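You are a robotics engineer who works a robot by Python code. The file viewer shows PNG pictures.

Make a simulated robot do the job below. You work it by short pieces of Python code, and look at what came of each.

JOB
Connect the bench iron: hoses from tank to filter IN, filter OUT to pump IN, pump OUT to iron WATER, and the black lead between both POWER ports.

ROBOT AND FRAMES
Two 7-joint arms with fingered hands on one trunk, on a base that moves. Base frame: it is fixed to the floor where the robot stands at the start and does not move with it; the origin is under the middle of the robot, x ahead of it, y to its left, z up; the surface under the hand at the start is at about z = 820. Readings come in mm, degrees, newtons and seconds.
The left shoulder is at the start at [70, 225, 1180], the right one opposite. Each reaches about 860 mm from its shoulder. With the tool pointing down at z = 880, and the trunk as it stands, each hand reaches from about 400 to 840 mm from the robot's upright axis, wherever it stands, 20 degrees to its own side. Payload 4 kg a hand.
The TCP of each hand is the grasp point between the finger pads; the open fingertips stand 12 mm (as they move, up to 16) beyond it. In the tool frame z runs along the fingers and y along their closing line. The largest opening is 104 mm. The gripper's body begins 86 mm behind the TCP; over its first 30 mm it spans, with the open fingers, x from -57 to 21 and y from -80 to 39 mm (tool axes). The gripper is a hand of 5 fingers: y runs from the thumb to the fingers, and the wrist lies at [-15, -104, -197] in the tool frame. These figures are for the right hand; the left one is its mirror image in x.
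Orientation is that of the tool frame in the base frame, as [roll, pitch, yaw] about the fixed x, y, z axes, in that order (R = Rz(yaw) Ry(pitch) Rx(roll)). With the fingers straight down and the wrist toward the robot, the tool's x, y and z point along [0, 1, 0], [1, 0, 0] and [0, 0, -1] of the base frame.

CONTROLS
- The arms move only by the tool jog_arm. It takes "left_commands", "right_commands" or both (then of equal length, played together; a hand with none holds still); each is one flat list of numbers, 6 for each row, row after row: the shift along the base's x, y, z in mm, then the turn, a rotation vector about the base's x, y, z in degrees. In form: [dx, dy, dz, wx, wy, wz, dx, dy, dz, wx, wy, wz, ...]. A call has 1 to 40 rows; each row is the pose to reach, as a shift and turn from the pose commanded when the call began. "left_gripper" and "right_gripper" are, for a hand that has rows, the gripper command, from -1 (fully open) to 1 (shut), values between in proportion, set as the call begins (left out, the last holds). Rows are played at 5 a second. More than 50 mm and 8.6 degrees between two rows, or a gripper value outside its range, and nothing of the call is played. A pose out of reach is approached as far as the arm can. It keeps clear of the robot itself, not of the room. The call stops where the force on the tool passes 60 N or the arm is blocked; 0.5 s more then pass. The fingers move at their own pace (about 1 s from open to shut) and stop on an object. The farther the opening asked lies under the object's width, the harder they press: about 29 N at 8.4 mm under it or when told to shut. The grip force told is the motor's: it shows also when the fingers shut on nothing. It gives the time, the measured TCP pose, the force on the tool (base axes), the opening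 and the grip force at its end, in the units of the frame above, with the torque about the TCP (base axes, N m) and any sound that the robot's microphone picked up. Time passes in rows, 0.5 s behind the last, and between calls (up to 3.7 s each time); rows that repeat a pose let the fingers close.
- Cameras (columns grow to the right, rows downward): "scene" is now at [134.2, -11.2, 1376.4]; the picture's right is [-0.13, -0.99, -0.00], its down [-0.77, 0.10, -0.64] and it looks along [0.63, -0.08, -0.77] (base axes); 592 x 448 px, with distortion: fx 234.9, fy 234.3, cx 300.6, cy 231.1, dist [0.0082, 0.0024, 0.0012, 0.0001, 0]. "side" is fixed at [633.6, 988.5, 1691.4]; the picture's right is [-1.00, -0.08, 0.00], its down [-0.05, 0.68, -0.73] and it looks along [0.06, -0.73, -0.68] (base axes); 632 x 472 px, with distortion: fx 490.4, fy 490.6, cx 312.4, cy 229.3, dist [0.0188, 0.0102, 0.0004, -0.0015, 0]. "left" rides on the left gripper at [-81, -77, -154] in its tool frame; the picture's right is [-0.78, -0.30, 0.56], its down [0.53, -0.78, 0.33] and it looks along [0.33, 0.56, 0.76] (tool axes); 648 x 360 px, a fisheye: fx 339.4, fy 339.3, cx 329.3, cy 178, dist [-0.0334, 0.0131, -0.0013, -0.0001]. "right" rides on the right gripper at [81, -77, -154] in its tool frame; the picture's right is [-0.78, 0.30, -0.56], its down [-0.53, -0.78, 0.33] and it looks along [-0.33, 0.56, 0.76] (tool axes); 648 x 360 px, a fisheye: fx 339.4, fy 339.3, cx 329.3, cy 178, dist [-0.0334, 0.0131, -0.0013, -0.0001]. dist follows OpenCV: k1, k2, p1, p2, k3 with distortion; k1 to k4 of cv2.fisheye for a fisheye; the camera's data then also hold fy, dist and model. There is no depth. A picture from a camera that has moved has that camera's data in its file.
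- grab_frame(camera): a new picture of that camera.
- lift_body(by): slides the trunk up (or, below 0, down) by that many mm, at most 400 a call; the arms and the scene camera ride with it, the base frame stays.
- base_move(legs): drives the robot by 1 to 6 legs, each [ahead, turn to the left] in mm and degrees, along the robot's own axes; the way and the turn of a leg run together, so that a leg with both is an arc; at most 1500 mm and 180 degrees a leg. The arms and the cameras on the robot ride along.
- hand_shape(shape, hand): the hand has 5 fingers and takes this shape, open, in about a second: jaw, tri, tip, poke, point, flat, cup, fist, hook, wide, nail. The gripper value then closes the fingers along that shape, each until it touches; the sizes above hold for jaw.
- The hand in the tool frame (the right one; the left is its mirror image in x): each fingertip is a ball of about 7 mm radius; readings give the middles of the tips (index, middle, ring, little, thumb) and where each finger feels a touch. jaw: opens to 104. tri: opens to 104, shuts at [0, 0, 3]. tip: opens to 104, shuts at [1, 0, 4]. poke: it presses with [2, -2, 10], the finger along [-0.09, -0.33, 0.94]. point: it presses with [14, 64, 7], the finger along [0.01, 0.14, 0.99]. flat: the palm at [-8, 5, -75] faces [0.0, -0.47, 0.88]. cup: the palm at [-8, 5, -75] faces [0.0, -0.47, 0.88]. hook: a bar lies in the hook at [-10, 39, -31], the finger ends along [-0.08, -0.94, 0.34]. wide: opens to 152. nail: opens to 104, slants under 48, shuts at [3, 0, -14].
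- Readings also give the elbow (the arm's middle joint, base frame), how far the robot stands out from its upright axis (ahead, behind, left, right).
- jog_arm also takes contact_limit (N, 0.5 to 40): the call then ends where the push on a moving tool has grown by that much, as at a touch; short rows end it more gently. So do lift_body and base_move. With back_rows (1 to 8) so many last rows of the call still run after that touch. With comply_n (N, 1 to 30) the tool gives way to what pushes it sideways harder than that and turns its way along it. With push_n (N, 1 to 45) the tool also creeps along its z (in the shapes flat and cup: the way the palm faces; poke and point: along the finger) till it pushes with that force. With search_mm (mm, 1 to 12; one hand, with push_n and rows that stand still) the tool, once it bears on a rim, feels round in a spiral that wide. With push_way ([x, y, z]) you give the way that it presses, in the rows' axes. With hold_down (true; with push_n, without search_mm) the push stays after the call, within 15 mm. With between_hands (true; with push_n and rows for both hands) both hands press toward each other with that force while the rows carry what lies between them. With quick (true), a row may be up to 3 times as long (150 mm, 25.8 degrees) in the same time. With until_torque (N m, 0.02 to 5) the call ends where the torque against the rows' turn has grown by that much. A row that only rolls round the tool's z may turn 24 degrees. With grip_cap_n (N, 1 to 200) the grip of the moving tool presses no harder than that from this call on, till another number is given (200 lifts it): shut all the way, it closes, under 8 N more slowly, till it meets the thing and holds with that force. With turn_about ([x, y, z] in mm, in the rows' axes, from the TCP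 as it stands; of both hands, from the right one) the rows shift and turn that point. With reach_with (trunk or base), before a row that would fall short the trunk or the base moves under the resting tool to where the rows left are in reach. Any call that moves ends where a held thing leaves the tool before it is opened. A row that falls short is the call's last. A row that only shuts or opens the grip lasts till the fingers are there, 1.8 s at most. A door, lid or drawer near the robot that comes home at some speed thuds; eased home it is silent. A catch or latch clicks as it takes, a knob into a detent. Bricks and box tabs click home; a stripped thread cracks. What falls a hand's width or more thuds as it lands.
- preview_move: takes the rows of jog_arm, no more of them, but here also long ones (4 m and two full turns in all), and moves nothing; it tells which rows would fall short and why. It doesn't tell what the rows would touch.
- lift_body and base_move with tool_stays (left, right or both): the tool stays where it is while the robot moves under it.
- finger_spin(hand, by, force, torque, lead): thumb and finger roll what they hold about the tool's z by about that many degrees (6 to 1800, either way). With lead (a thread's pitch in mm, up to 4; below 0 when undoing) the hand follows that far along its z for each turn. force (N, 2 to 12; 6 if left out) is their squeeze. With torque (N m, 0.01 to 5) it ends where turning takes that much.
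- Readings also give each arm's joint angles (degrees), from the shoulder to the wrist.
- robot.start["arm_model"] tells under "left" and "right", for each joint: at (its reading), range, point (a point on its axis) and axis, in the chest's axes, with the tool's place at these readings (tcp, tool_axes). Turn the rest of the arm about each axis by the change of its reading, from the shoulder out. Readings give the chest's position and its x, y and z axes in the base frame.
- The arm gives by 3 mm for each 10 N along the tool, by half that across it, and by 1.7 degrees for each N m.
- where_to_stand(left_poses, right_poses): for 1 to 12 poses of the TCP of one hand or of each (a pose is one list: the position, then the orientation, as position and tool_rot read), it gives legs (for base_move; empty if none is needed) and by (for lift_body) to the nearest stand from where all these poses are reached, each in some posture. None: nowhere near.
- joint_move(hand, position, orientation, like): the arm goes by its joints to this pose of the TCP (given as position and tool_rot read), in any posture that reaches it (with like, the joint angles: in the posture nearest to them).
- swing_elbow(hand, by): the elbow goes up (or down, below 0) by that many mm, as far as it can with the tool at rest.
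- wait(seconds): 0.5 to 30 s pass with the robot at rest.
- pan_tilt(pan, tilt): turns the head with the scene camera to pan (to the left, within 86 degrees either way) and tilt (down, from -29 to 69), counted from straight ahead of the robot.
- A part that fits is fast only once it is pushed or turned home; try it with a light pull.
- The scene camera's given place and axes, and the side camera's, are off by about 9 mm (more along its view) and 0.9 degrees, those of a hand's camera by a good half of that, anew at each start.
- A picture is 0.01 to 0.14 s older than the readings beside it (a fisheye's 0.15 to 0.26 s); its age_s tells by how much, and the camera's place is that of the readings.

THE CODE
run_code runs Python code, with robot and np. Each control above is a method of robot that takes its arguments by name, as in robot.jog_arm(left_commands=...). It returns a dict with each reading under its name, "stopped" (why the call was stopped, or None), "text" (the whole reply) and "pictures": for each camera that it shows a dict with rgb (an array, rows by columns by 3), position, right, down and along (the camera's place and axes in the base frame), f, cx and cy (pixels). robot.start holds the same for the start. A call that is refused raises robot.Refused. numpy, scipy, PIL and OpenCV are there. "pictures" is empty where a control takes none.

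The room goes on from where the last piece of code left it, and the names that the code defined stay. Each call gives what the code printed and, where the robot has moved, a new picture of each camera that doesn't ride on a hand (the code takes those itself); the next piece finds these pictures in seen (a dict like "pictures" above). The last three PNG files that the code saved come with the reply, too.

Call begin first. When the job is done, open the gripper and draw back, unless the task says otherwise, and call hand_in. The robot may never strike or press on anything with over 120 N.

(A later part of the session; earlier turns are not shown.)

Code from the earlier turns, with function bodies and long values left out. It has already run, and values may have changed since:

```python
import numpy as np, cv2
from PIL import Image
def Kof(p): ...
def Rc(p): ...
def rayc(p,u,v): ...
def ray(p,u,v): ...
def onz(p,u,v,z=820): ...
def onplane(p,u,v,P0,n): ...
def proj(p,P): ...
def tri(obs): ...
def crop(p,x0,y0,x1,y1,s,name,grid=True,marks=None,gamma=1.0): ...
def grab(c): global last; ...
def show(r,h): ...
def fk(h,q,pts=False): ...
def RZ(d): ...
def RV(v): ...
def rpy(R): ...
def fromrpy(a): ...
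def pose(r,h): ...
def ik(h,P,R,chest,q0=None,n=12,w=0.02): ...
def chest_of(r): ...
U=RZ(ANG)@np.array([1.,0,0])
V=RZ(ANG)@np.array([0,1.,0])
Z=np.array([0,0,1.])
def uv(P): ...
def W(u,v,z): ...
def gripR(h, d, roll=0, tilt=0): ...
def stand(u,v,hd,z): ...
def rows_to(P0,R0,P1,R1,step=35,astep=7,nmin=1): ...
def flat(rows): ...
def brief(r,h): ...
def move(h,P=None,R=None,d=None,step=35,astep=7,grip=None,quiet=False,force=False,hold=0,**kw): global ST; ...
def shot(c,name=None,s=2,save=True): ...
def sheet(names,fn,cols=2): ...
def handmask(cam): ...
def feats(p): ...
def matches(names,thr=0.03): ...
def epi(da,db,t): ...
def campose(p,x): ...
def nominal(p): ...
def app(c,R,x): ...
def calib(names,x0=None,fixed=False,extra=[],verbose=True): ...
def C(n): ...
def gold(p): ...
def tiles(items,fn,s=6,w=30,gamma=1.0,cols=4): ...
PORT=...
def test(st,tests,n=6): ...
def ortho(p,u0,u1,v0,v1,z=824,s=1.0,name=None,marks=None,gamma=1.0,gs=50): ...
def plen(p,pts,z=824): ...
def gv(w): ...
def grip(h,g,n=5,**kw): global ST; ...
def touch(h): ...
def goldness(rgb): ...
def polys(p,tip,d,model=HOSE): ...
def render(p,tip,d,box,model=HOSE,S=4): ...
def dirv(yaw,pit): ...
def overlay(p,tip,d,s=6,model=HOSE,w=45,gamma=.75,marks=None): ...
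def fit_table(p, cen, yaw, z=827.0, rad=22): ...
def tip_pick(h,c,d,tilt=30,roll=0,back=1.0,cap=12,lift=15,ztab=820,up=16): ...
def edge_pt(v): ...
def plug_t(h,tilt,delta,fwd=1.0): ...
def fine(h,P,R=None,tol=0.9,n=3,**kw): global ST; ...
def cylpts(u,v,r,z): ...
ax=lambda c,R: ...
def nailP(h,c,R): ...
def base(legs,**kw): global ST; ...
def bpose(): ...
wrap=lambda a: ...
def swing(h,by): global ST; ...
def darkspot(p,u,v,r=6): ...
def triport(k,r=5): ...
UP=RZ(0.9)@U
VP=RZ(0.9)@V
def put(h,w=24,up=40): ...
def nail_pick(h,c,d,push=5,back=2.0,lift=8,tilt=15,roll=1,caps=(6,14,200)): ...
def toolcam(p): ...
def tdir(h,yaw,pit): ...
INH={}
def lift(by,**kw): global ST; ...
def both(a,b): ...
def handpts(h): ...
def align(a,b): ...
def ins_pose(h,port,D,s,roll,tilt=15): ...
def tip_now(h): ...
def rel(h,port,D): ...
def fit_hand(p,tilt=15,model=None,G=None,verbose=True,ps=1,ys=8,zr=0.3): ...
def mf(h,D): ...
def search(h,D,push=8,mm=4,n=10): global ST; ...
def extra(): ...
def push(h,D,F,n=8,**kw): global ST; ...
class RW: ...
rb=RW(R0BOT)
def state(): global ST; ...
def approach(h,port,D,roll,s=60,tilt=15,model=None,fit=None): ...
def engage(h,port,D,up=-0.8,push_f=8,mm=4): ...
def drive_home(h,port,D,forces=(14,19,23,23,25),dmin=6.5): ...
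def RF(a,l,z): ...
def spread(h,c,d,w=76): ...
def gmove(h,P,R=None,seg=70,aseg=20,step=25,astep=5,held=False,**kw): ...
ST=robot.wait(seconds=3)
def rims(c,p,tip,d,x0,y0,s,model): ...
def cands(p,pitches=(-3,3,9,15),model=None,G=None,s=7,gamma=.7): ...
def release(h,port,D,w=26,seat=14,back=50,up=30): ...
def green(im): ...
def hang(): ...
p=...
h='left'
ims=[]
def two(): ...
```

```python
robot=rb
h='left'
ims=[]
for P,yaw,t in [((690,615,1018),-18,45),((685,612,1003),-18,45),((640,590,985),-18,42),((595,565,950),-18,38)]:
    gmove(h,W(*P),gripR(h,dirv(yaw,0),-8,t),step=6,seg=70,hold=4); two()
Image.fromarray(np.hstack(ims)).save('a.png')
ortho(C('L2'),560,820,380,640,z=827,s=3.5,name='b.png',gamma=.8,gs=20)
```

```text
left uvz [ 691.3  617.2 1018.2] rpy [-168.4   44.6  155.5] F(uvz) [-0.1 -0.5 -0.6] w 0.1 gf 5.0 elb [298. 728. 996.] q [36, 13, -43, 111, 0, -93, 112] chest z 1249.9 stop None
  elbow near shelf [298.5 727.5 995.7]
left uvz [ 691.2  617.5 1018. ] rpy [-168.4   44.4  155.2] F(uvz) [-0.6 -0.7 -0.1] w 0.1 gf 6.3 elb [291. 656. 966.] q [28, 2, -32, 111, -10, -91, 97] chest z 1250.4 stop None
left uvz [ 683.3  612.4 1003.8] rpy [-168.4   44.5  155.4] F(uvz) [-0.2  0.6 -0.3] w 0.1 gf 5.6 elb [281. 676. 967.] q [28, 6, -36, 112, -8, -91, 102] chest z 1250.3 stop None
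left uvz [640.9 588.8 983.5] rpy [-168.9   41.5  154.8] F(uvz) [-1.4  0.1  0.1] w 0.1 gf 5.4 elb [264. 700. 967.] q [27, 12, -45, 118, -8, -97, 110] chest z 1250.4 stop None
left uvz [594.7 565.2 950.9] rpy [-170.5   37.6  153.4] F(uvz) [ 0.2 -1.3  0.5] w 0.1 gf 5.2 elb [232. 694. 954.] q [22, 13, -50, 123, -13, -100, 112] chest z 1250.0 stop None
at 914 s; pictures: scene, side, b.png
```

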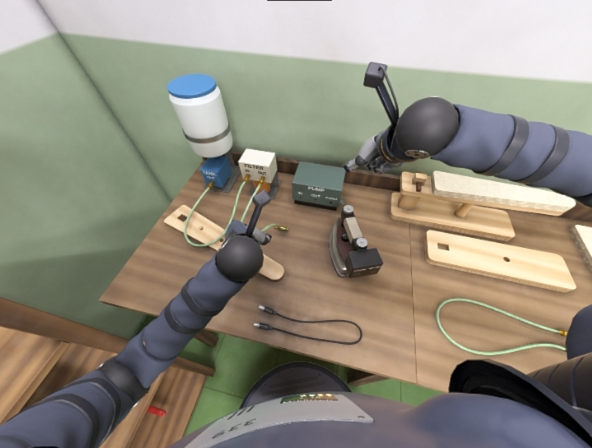

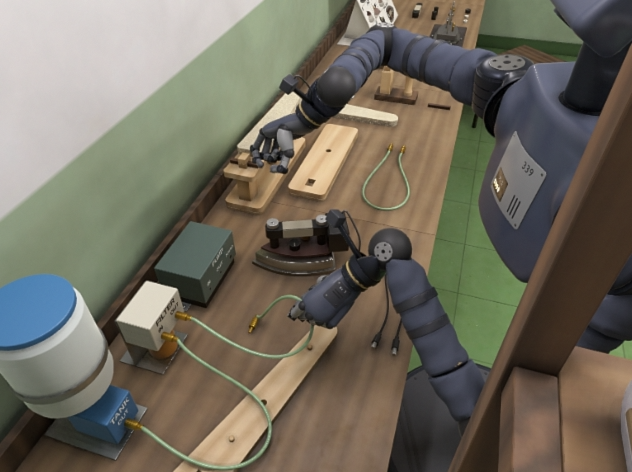

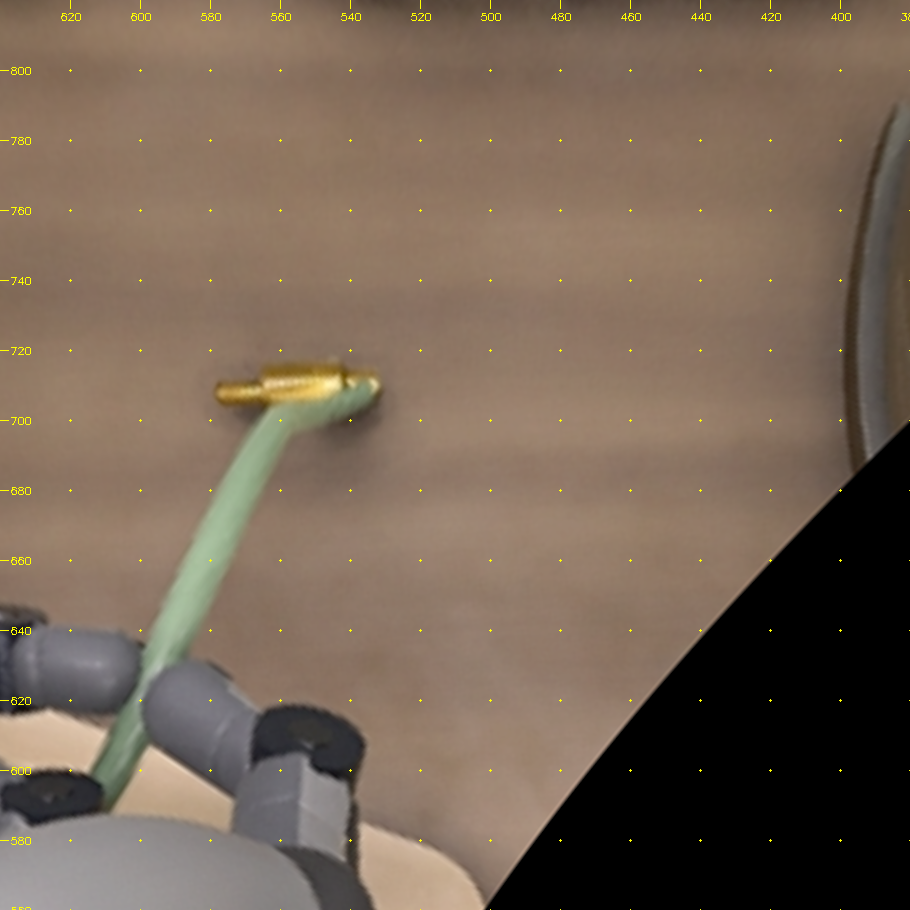

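```python
robot=rb
h='left'
ims=[]
for P,yaw,t in [((570,530,910),-20,40),((558,492,872),-22,42)]:
    gmove(h,W(*P),gripR(h,dirv(yaw,0),-8,t),step=5,seg=70,hold=4); two()
Image.fromarray(np.hstack(ims)).save('a.png')
ortho(C('L2'),560,820,380,640,z=827,s=3.5,name='b.png',gamma=.8,gs=20)
P,R=pose(ST,h); print('wrist',uv(P+R@np.array([15,-104,-197])),'cam',uv(P+R@np.array([-81,-77,-154])))
```

```text
left uvz [570.  530.2 908.1] rpy [-169.6   39.5  152. ] F(uvz) [ 1.   0.6 -0.1] w 0.1 gf 4.9 elb [194. 686. 940.] q [15, 15, -56, 122, -19, -94, 117] chest z 1251.3 stop None
left uvz [558.6 492.6 872.5] rpy [-169.1   41.4  150.6] F(uvz) [ 0.3  0.9 -0.6] w 0.1 gf 5.8 elb [179. 674. 934.] q [11, 14, -62, 118, -25, -87, 123] chest z 1251.0 stop None
wrist [ 394.9  468.9 1022.5] cam [ 499.5  460.3 1050.5]
at 923 s; pictures: scene, side, a.png, b.png
```

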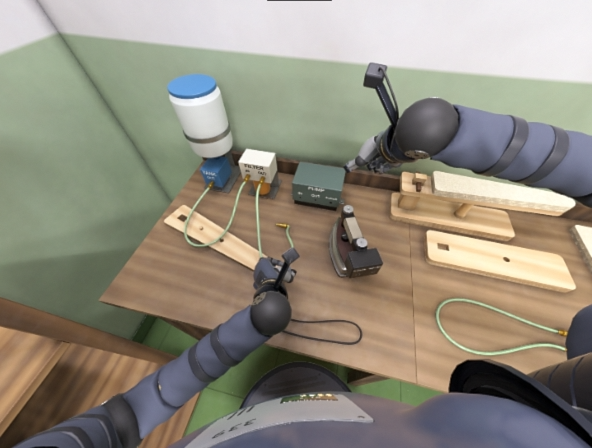

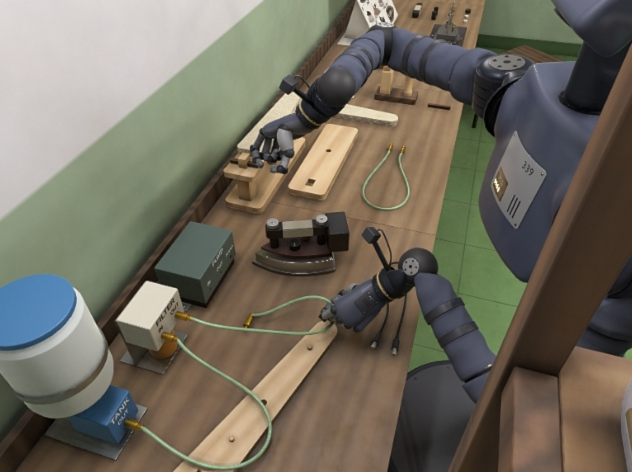

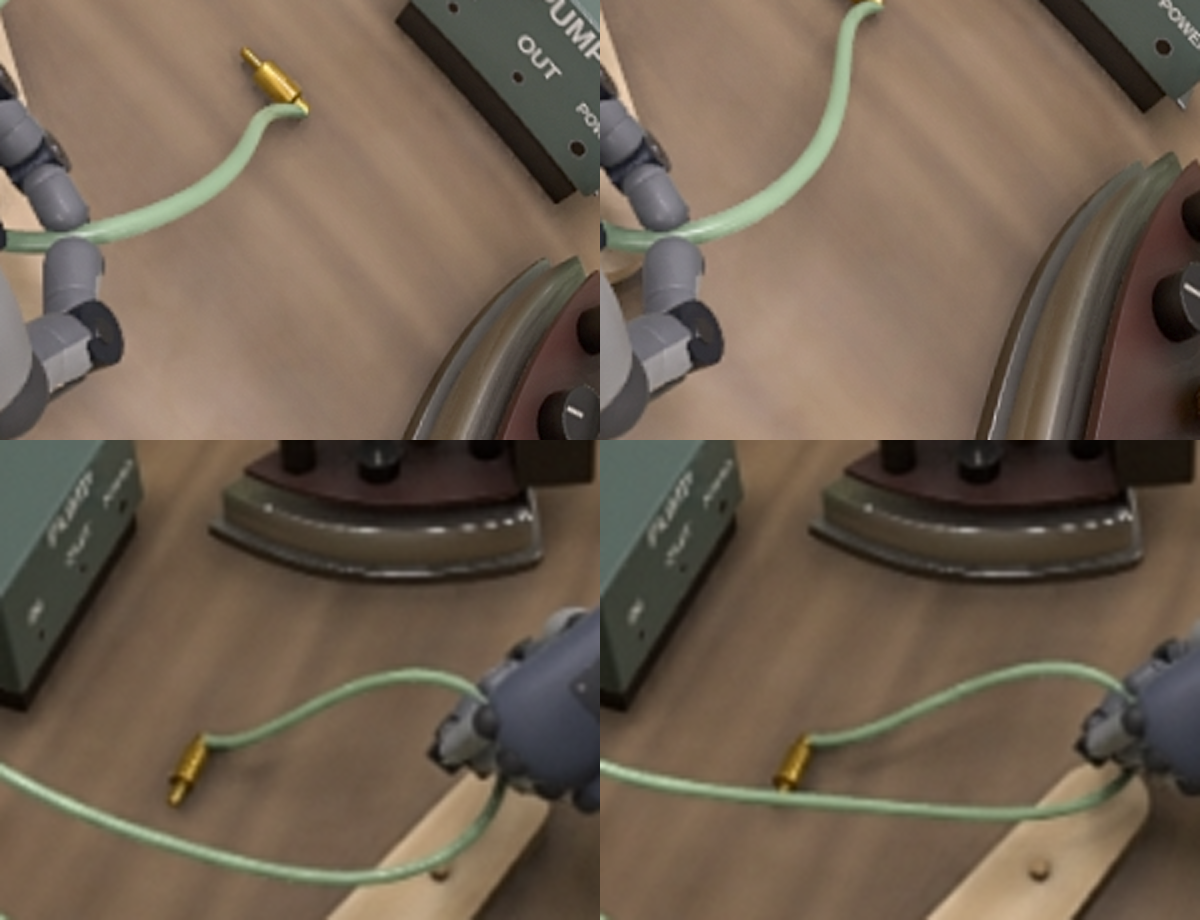

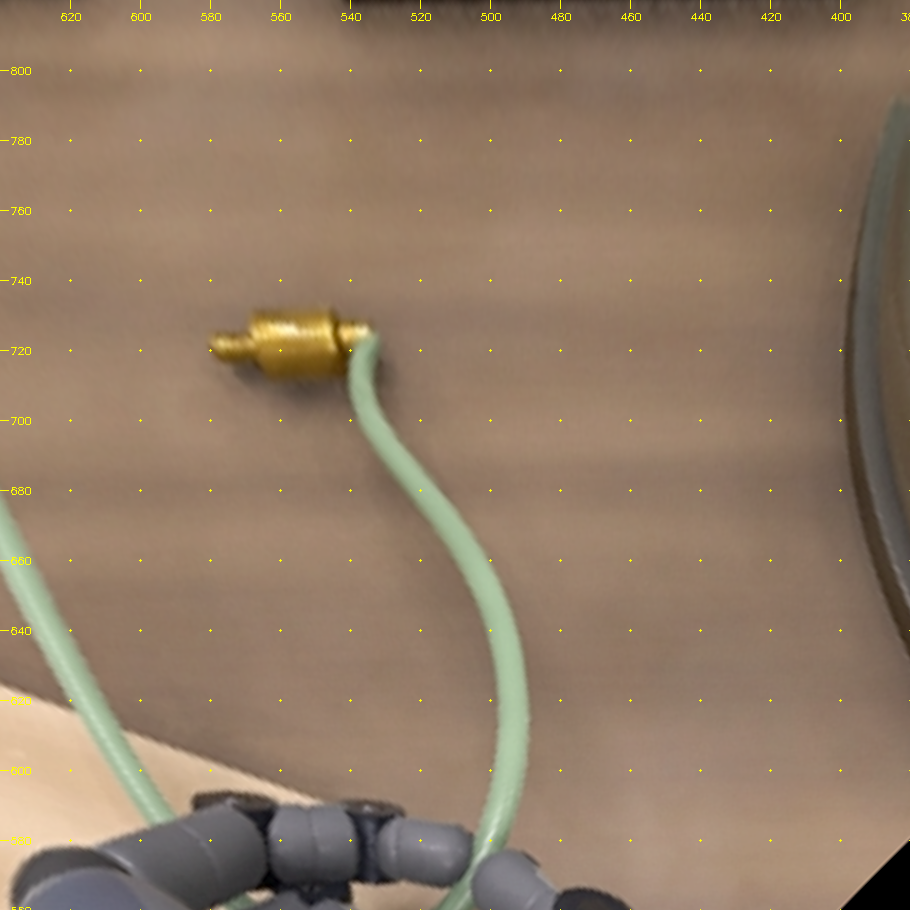

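```python
robot=rb
h='right'
def clear():
    P,R=pose(ST,'right'); w=P+R@np.array([-15,-104,-197]); e=np.array(ST['right_elbow'])
    P,R=pose(ST,'left'); c=P+R@np.array([-81,-77,-154]); w2=P+R@np.array([15,-104,-197])
    def dseg(x,a,b):
        t=np.clip((x-a)@(b-a)/((b-a)@(b-a)),0,1); return np.linalg.norm(x-a-t*(b-a))
    print('  right wrist',uv(w),'left cam to right forearm',round(dseg(c,w,e)),'left wrist to it',round(dseg(w2,w,e)))
gmove(h,W(735,500,1010),gripR(h,dirv(75,0),5,25),seg=70); clear()
gmove(h,W(724,550,930),gripR(h,dirv(88,0),0,15),seg=60); clear()
gmove(h,W(722,556,860),gripR(h,dirv(92,0),0,15),seg=40,contact_limit=6); clear()
p=shot(h,'R7',save=False)
c,d,im=fit_table(C(p),(722,557),95); c2,d2,im2=fit_table(C('L2'),(722,557),95)
Image.fromarray(cv2.resize(p['rgb'],None,fx=2,fy=2,interpolation=cv2.INTER_CUBIC)).save('a.png')
Image.fromarray(np.hstack([im,im2])).save('b.png')
```

```text
right uvz [ 737.8  500.3 1009.9] rpy [-174.2  -25.    57.7] F(uvz) [ 0.   0.3 -0.3] w 26.2 gf 0.1 elb [ 637.  119. 1195.] q [78, 36, -86, 108, 41, -82, 123] chest z 1251.1 stop None
  right wrist [ 627.5  429.6 1190.7] left cam to right forearm 192 left wrist to it 290
right uvz [722.  552.1 930.3] rpy [179.9 -15.   73.7] F(uvz) [-0.3 -0.5  0.2] w 26.2 gf 0.0 elb [ 635.  182. 1175.] q [75, 24, -95, 97, 35, -76, 112] chest z 1253.1 stop None
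  right wrist [ 615.8  489.8 1116.5] left cam to right forearm 137 left wrist to it 241
right uvz [723.1 555.1 861.1] rpy [-179.8  -14.8   77.3] F(uvz) [-0.4  0.7  0.4] w 26.2 gf 0.1 elb [ 623.  188. 1139.] q [70, 23, -99, 90, 30, -67, 112] chest z 1249.4 stop None
  right wrist [ 622.   486.8 1048.1] left cam to right forearm 123 left wrist to it 229
plug centre [719.7 557.7 827. ] yaw 92.1
plug centre [721.5 555.  827. ] yaw 93.8
at 932 s; pictures: scene, side, a.png, b.png
```

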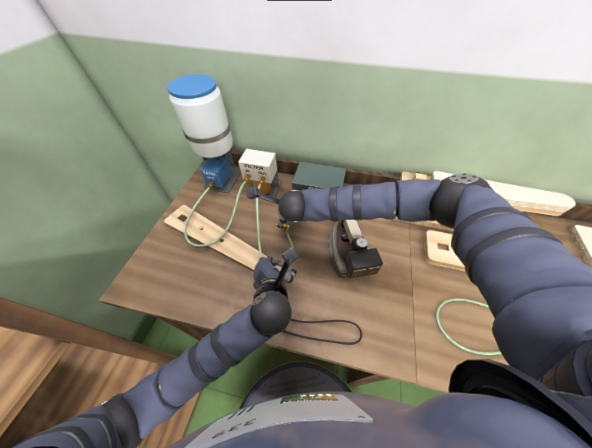

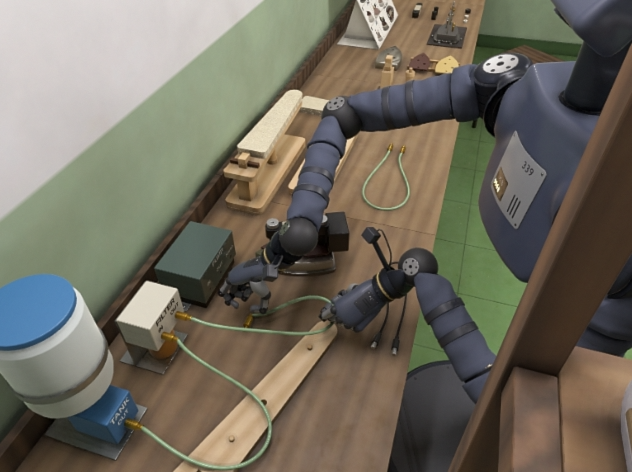

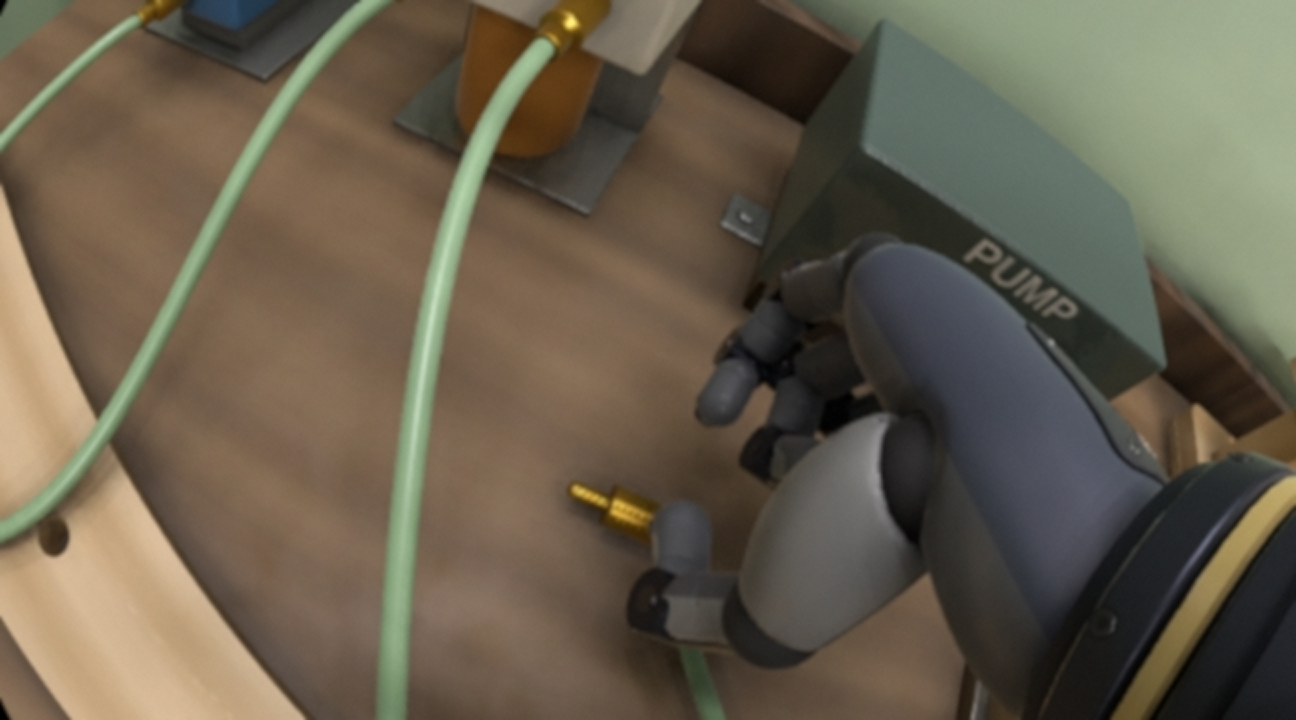

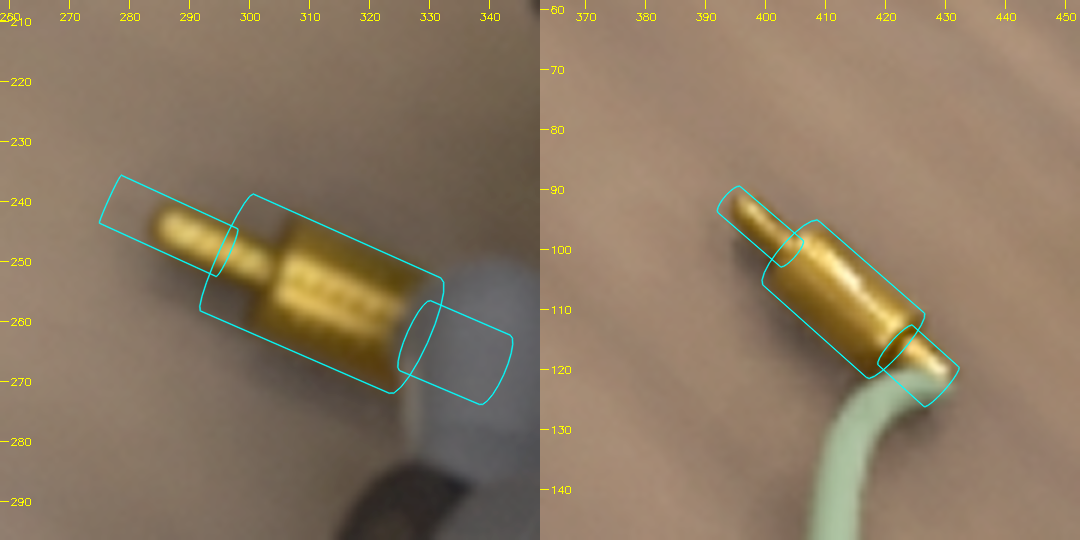

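```python
robot=rb
h='right'
move(h,W(718,535,862),hold=2)
p=shot(h,'R7',save=False)
c,d,im=fit_table(C(p),(720,553),93)
Image.fromarray(im).save('b.png')
ok=nail_pick(h,c,d,back=3.0); print(ok); clear()
```

```text
right uvz [719.3 534.2 862.7] rpy [-179.9  -14.9   77.4] F(uvz) [ 0.   0.3 -0.1] w 26.2 gf 0.0 elb [ 625.  171. 1139.] q [70, 26, -99, 94, 28, -68, 112] chest z 1249.4 stop None
plug centre [720.9 552.1 827. ] yaw 92.9
right uvz [719.8 550.2 827.2] rpy [178.8 -14.9  78.6] F(uvz) [ 0.3 -0.   0. ] w 26.2 gf 0.0 elb [ 617.  189. 1124.] q [66, 22, -101, 87, 24, -64, 114] chest z 1252.4 stop None
  fine 2 err [-0.8 -0.   0.2]
right uvz [721.3 549.8 814.4] rpy [178.8 -14.9  78.6] F(uvz) [-0.6  1.1  1. ] w 26.2 gf 0.0 elb [ 615.  191. 1115.] q [65, 22, -101, 85, 23, -63, 114] chest z 1252.3 stop stopped in row 6 (right hand): the force on the tool changed by as much as was asked; the commanded pose now lies on the row's line, as far along as the tool got
  tips [1.9, 20.1, -13.8] [1.5, -21.4, -15.2] touch [None, None, None, None, [-2.6, -23.2, -7.2]]
  ball centres at [720.4 548.7 829.1]
right uvz [720.5 550.7 812.8] rpy [178.7 -14.9  78.7] F(uvz) [-0.8 -0.7  7.5] w 9.4 gf 5.7 elb [ 612.  193. 1113.] q [65, 22, -100, 85, 22, -63, 114] chest z 1252.7 stop None
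  tips [[3.8, 10.9, -13.0], [-7.0, -2.0, -57.4]] [2.6, -13.5, -15.4] touch [[2.1, 7.3, -11.5], None, None, None, [2.0, -9.9, -13.1]]
right uvz [720.8 550.9 812.6] rpy [178.7 -14.9  78.7] F(uvz) [-1.3 -0.5  5.8] w 8.4 gf 13.9 elb [ 612.  193. 1113.] q [64, 21, -100, 85, 22, -63, 114] chest z 1252.7 stop None
  tips [[3.3, 10.2, -14.4], [-7.0, -2.0, -57.4]] [3.2, -13.4, -16.0] touch [[2.0, 8.0, -13.7], None, None, None, [3.6, -8.7, -14.7]]
right uvz [720.9 551.2 812.4] rpy [178.7 -14.9  78.7] F(uvz) [-0.5 -0.3  5.8] w 7.7 gf 29.1 elb [ 612.  193. 1113.] q [64, 21, -100, 85, 22, -63, 114] chest z 1252.7 stop None
  tips [[4.4, 10.6, -13.5], [-7.0, -2.0, -57.4]] [3.1, -13.3, -15.9] touch [[2.7, 7.3, -12.8], None, None, None, [1.8, -8.7, -14.7]]
right uvz [719.4 550.7 817.9] rpy [178.8 -14.8  78.5] F(uvz) [ 0.3 -0.3 -0.6] w 7.0 gf 28.6 elb [ 611.  191. 1116.] q [65, 22, -100, 86, 23, -64, 113] chest z 1251.6 stop None
  tips [4.5, 9.6, -13.3] [2.0, -12.2, -16.3] touch [[3.3, 7.1, -13.4], None, None, None, [2.0, -8.3, -15.7]]
True
  right wrist [ 615.   480.6 1002.2] left cam to right forearm 121 left wrist to it 221
at 947 s; pictures: scene, side, b.png, a.png
```

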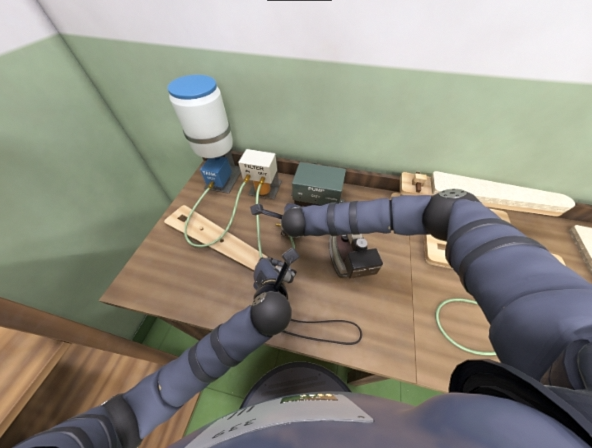

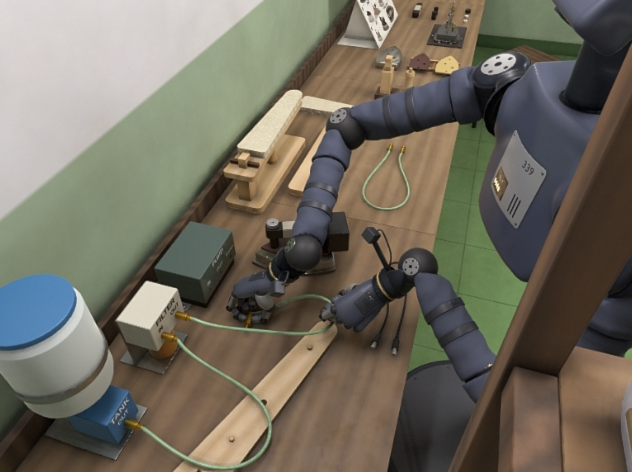

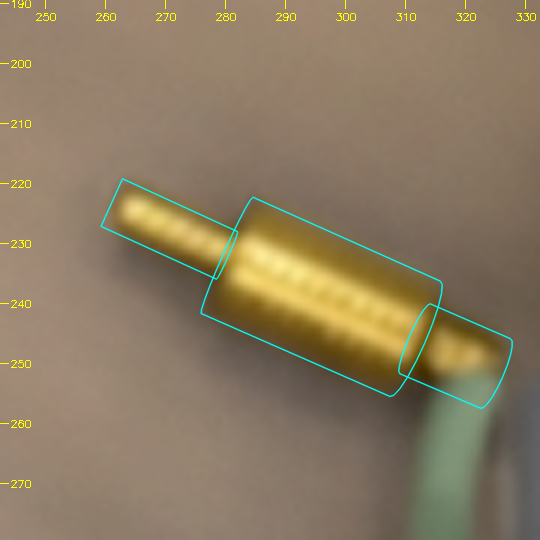

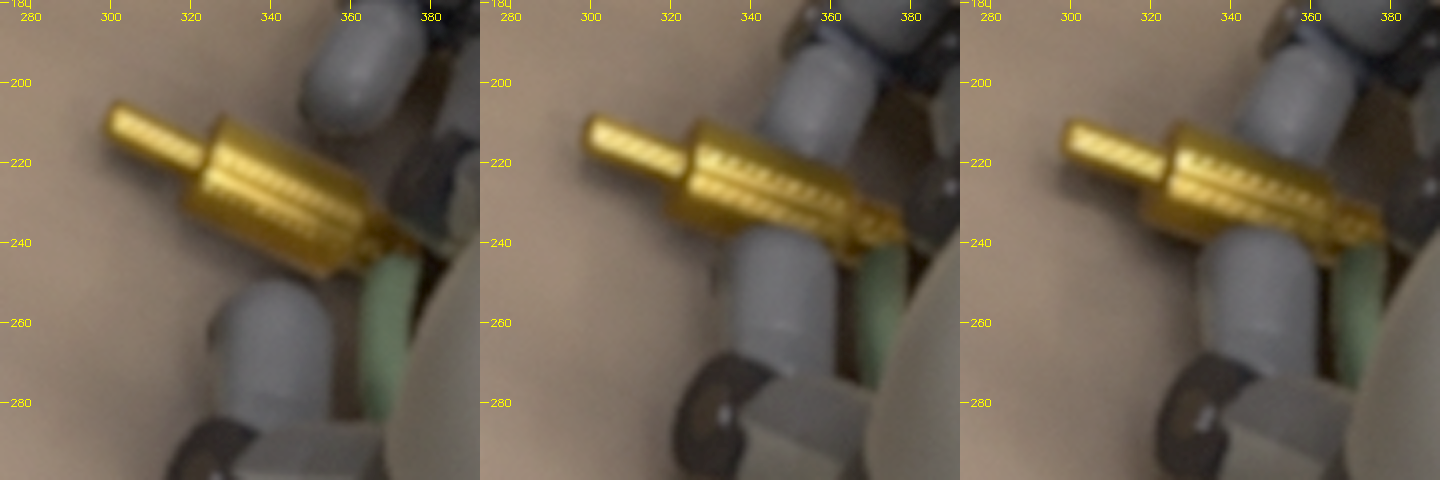

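```python
robot=rb
move('right',d=[0,0,25],step=6,hold=1)
h='left'
move(h,d=12*U+12*V+8*Z,step=6,quiet=True)
grip(h,gv(60),n=6,grip_cap_n=200)
ims=[shot(h,save=False)['rgb']]
move(h,d=[0,0,40],step=8,hold=1); ims.append(shot(h,save=False)['rgb'])
Image.fromarray(np.hstack(ims)).save('b.png')
p=shot('right','I0',save=False); Image.fromarray(fit_hand(p)).save('a.png')
```

```text
right uvz [720.6 550.4 843.3] rpy [178.7 -14.7  78.6] F(uvz) [ 0.6 -0.  -0.1] w 7.0 gf 29.2 elb [ 621.  185. 1124.] q [67, 23, -98, 89, 25, -66, 112] chest z 1251.6 stop None
left uvz [569.3 505.  881.4] rpy [-169.1   41.4  150.7] F(uvz) [0.3 0.6 0.1] w 60.1 gf 0.1 elb [186. 676. 936.] q [12, 14, -60, 118, -23, -87, 121] chest z 1251.6 stop None
  tips [[0.1, 36.8, -5.2], [9.0, -4.2, -47.7]] [-0.5, -38.2, -5.5] touch None
left uvz [568.2 504.7 919.5] rpy [-169.1   41.4  150.7] F(uvz) [-0.2 -1.2 -0.8] w 60.1 gf 0.1 elb [201. 675. 938.] q [15, 12, -59, 123, -21, -94, 118] chest z 1251.4 stop None
  in hand: centre [  6.2  -2.3 -14.1] rel pinch [ 3.  -1.   0.7] yaw -5.6 pitch 14.8 tip [30.4 -4.6 -7.7] gf 29.0
at 954 s; pictures: scene, side, b.png, a.png
```

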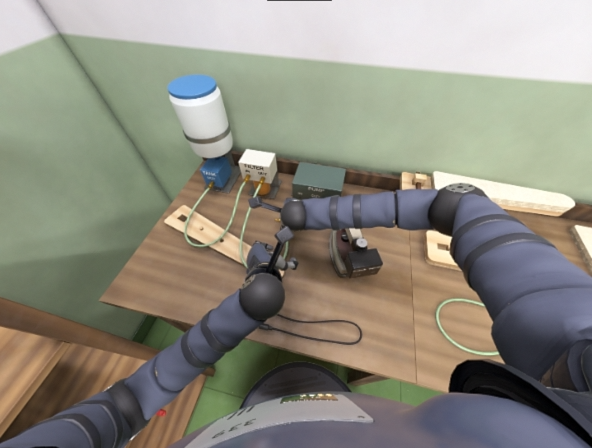

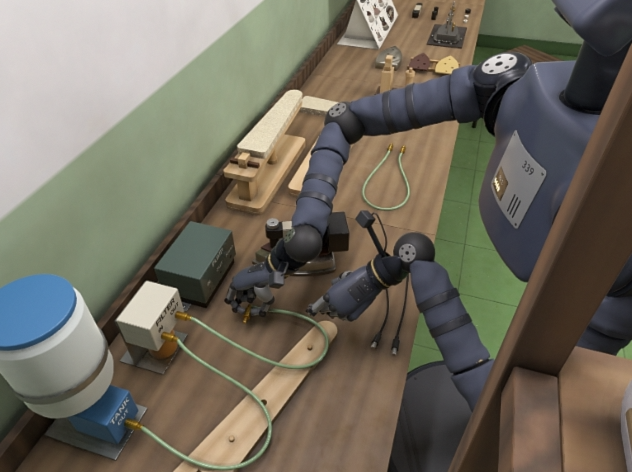

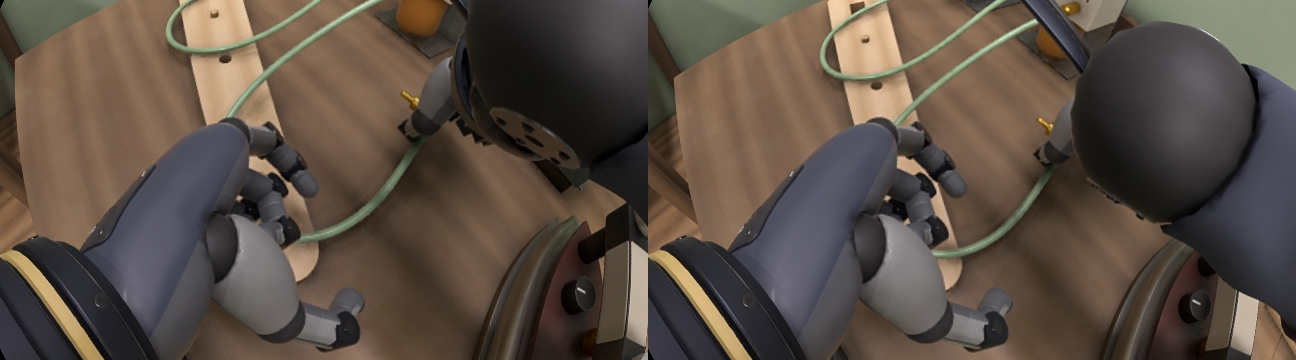

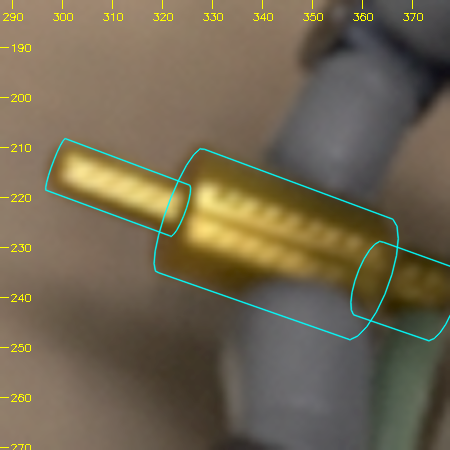

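```python
robot=rb
h='left'
gmove(h,W(520,600,950),gripR(h,dirv(-45,0),-5,42),seg=60)
gmove(h,W(490,780,990),gripR(h,dirv(-50,0),0,38),seg=70)
h='right'
gmove(h,W(715,540,960),gripR(h,dirv(55,0),10,18),seg=60,step=12,held=True)
sd=shot('side',save=False); crop(sd,180,240,360,390,6,'a.png')
```

```text
elbow near shelf [165.7 753.1 962.8]
left uvz [543.7 553.8 936.8] rpy [-171.1   41.6  137.8] F(uvz) [0.2 0.1 0.1] w 60.1 gf 0.0 elb [135. 685. 935.] q [4, 18, -41, 132, -10, -82, 95] chest z 1253.7 stop None
left uvz [522.9 601.  948.8] rpy [-173.2   41.8  125.1] F(uvz) [0.1 0.1 0. ] w 60.1 gf 0.1 elb [101. 761. 972.] q [3, 33, -31, 136, 11, -72, 87] chest z 1253.6 stop None
  elbow near shelf [100.7 760.6 971.6]
left uvz [523.  599.1 949.4] rpy [-173.1   41.7  125.1] F(uvz) [-0.5  0.5  0.1] w 60.1 gf 0.1 elb [ 91. 679. 939.] q [-4, 19, -21, 136, 10, -75, 71] chest z 1252.0 stop None
  elbow near shelf [ 72.2 728.9 958.4]
left uvz [511.5 657.6 962.9] rpy [-175.8   41.   121.6] F(uvz) [ 0.5 -0.1 -0.2] w 60.1 gf 0.1 elb [102. 628. 923.] q [-6, 8, -1, 137, 22, -80, 47] chest z 1251.8 stop None
left uvz [491.5 778.  989.7] rpy [-180.    37.9  115.7] F(uvz) [ 0.1 -0.2 -0.1] w 60.1 gf 0.1 elb [ 85. 727. 957.] q [-2, 26, 15, 128, 46, -79, 40] chest z 1251.8 stop None
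  elbow near shelf [ 85.4 727.2 956.7]
left uvz [491.2 778.3 989.6] rpy [-180.    38.1  115.7] F(uvz) [0.1 0.2 0.1] w 60.1 gf 0.0 elb [131. 677. 935.] q [2, 14, 21, 128, 41, -88, 30] chest z 1251.6 stop None
right uvz [715.3 541.  958.9] rpy [-169.6  -17.8   37.3] F(uvz) [-0.6 -0.2 -0.2] w 7.0 gf 28.8 elb [ 626.  212. 1154.] q [72, 20, -83, 94, 42, -98, 136] chest z 1252.4 stop None
at 967 s; pictures: scene, side, a.png
```

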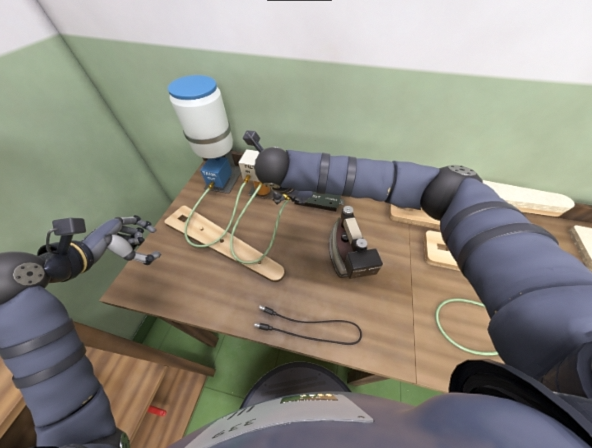

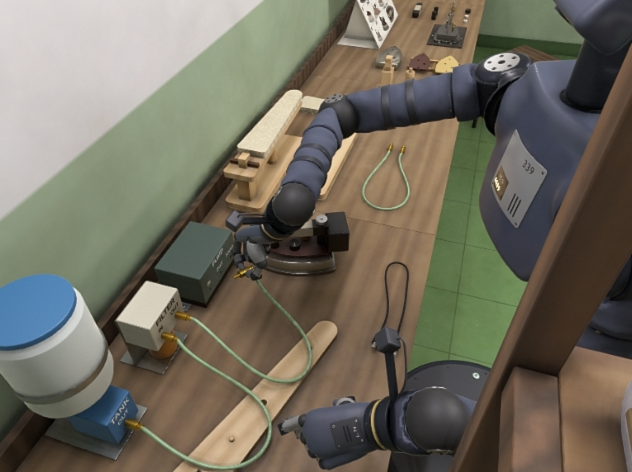

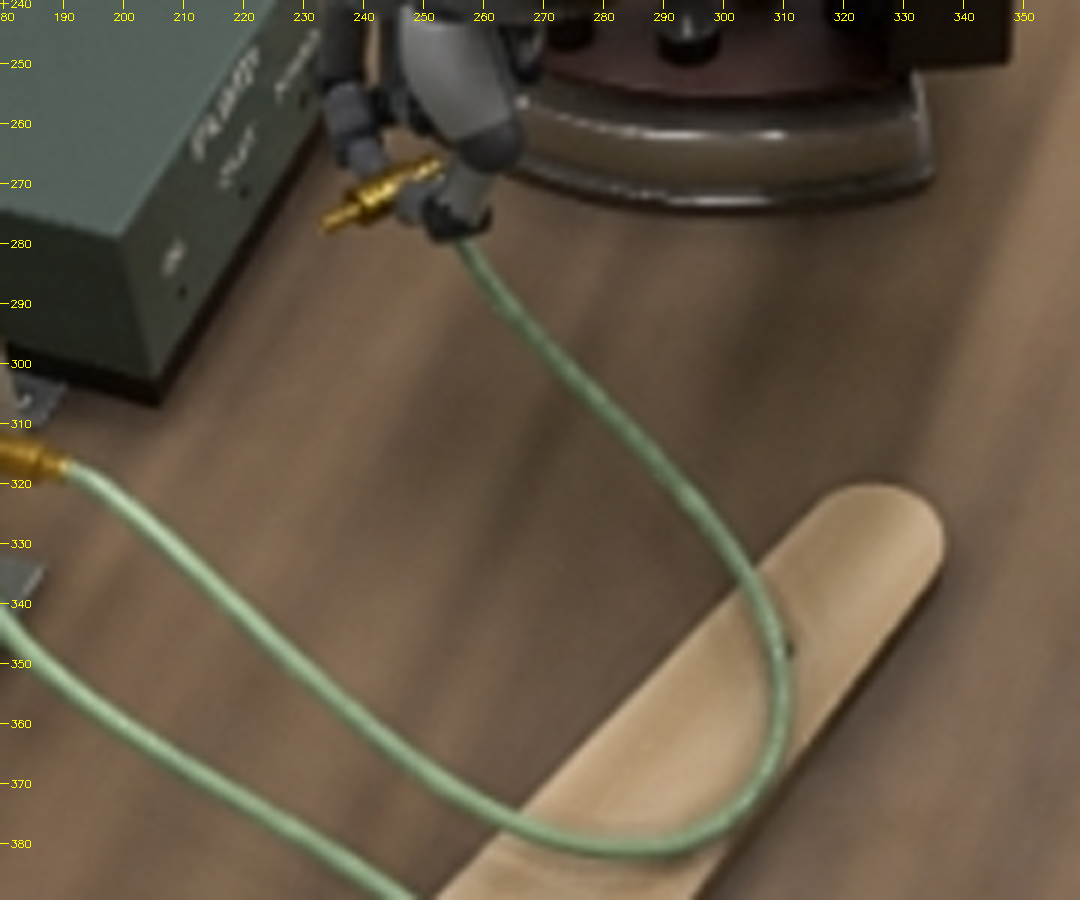

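```python
robot=rb
h='right'
p=shot(h,'I0',save=False); K=cands(p,(3,9,15,21))
INH[h]=K[15]
for roll in (15,22,30):
    for s_ in (60,-14):
        P,R=ins_pose(h,PORT['pin'],UP,s_,roll)
        o=ik(h,P,R,stand(162,353,23.2,1252),q0=ST['right_joint angles'])[0]; print(roll,s_,np.round(o[0]),round(o[1]),round(o[2]),uv(o[3]),'cam',uv(P+R@np.array([81,-77,-154])))
```

```text
in hand: centre [  5.7  -2.2 -14.2] rel pinch [ 2.4 -0.9  0.6] yaw -10.9 pitch 3.0 tip [ 30.3  -6.9 -12.9] gf 28.7
  in hand: centre [  5.8  -2.2 -14.2] rel pinch [ 2.5 -0.9  0.6] yaw -8.4 pitch 9.0 tip [ 30.3  -5.8 -10.3] gf 28.7
  in hand: centre [  5.9  -2.2 -14.1] rel pinch [ 2.6 -0.9  0.7] yaw -5.7 pitch 15.0 tip [30.  -4.6 -7.6] gf 28.7
  in hand: centre [  6.3  -2.3 -14.1] rel pinch [ 3.  -1.   0.7] yaw -2.5 pitch 21.0 tip [29.7 -3.3 -5.1] gf 28.7
15 60 [  58.    3.  -68.   59.   37. -108.  172.] 0 0 [ 573.9  287.5 1081.1] cam [ 778.6  549.5 1034.1]
15 -14 [ 67.  -4. -76.  31.  45. -94. 161.] 0 11 [ 577.5  333.  1129.8] cam [ 852.6  550.7 1034.1]
22 60 [  54.    6.  -63.   66.   34. -106.  172.] 0 0 [ 571.7  263.6 1064.5] cam [ 779.   528.8 1036.4]
22 -14 [ 65.   3. -73.  43.  46. -92. 164.] 0 8 [ 591.3  295.9 1118.3] cam [ 852.9  530.  1036.4]
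30 60 [  50.   10.  -58.   73.   34. -102.  172.] 0 0 [ 567.5  237.9 1048.8] cam [ 779.3  505.1 1035.8]
30 -14 [ 63.   9. -70.  52.  48. -89. 166.] 0 6 [ 598.3  261.4 1106.5] cam [ 853.3  506.3 1035.8]
at 967 s; pictures: scene, side, a.png
```

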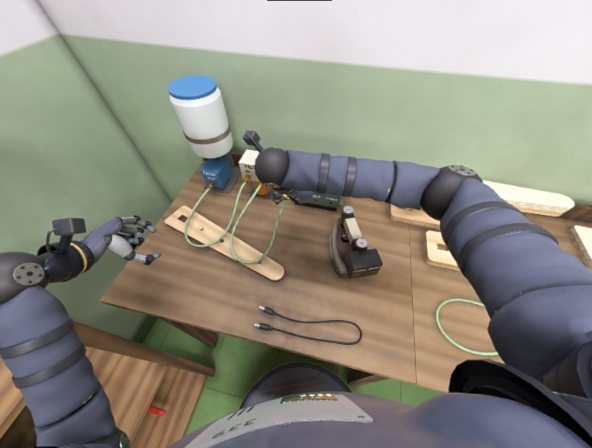

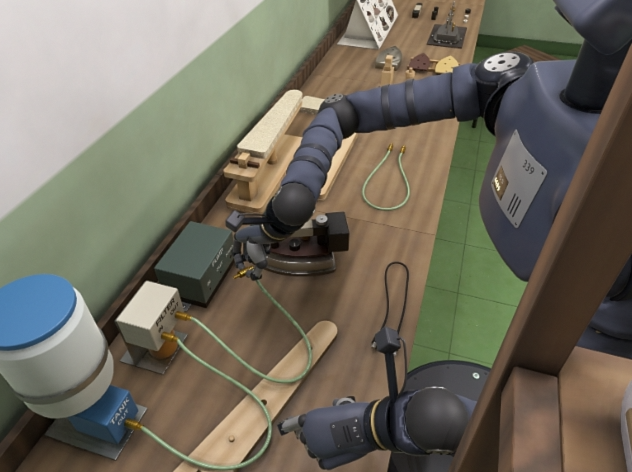

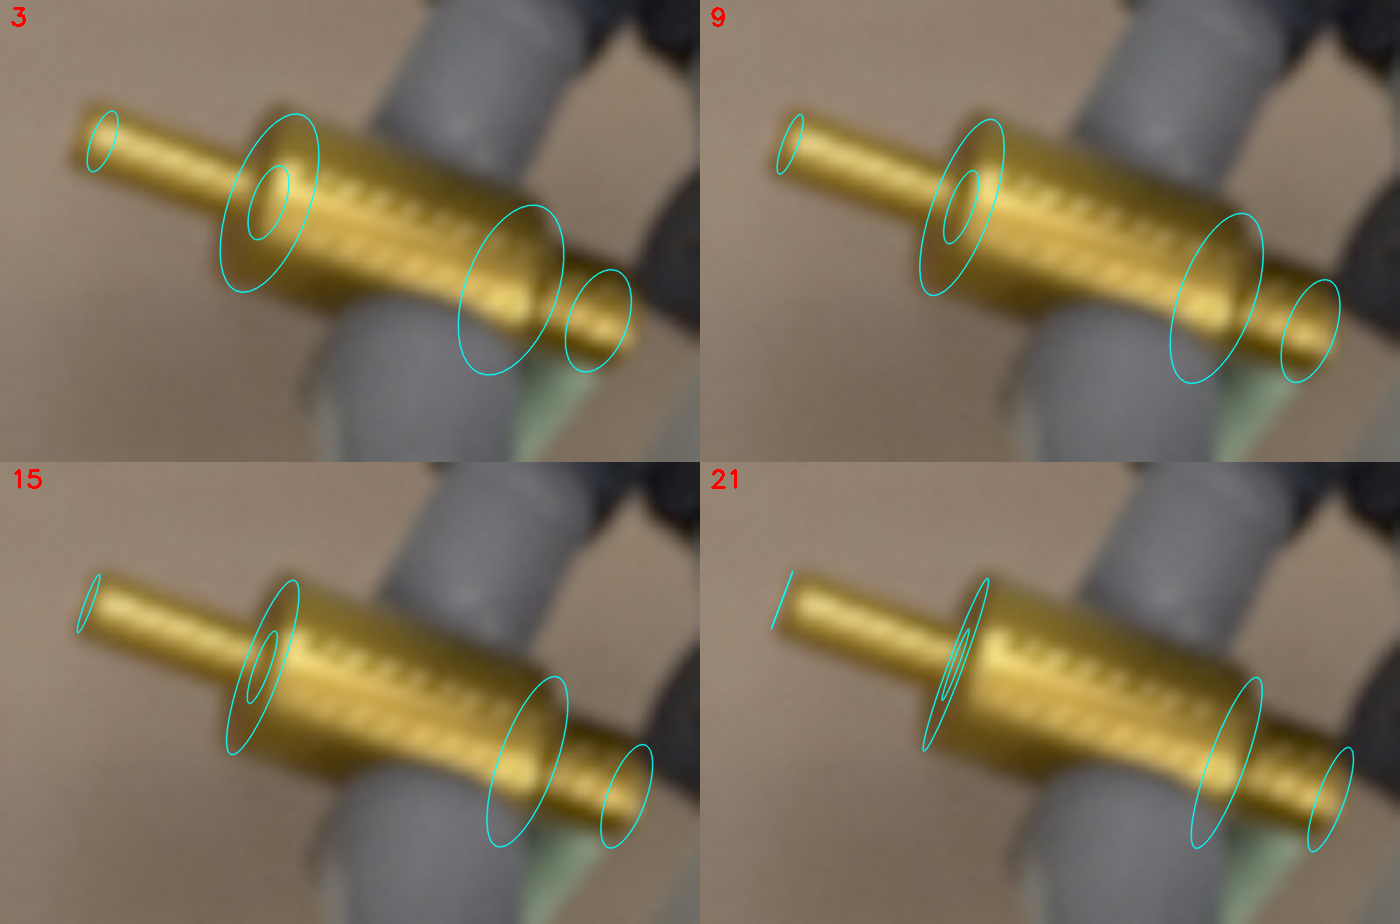

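```python
robot=rb
h='right'; port=PORT['pin']+0.7*VP+0.6*Z
gmove(h,W(735,525,900),gripR(h,dirv(30,0),18,15),seg=60,step=12,held=True)
swing(h,-50)
approach(h,port,UP,22,s=45)
```

```text
right uvz [734.2 524.3 900.3] rpy [-161.6  -14.4   10.9] F(uvz) [ 0.1  0.  -0.6] w 7.0 gf 29.0 elb [ 612.  216. 1121.] q [65, 17, -78, 81, 44, -99, 150] chest z 1251.3 stop None
right uvz [733.4 523.4 899.1] rpy [-161.5  -13.9   10.9] F(uvz) [ 0.2  0.3 -0.1] w 7.0 gf 28.9 elb [ 589.  227. 1074.] q [56, 14, -64, 81, 32, -105, 142] chest z 1250.8 stop None
right uvz [747.6 525.9 851.1] rpy [-157.5  -11.9  -24.5] F(uvz) [ 0.3 -0.   0.1] w 6.9 gf 29.0 elb [ 562.  275. 1056.] q [52, 4, -56, 63, 28, -106, 167] chest z 1250.9 stop None
  in hand: centre [  6.1  -2.1 -14.2] rel pinch [ 2.8 -0.8  0.6] yaw -6.4 pitch 14.8 tip [30.2 -4.8 -7.8] gf 28.5
  tip rel port: depth -45.9 left 1.0 up -0.7 | dir left 0.6 up 0.4 deg
right uvz [782.7 524.  854.7] rpy [-157.8  -11.5  -24.8] F(uvz) [-1.2 -0.1 -0.7] w 6.9 gf 28.6 elb [ 568.  293. 1077.] q [56, 2, -55, 52, 28, -102, 162] chest z 1250.9 stop None
  fine 2 err [-0.4  0.5  0. ]
  in hand: centre [  6.1  -2.2 -14.2] rel pinch [ 2.8 -0.9  0.6] yaw -6.6 pitch 14.7 tip [30.2 -5.  -7.8] gf 28.9
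  tip rel port: depth -10.4 left 0.7 up 0.0 | dir left 0.4 up 0.1 deg
at 977 s; pictures: scene, side, b.png, a.png
```

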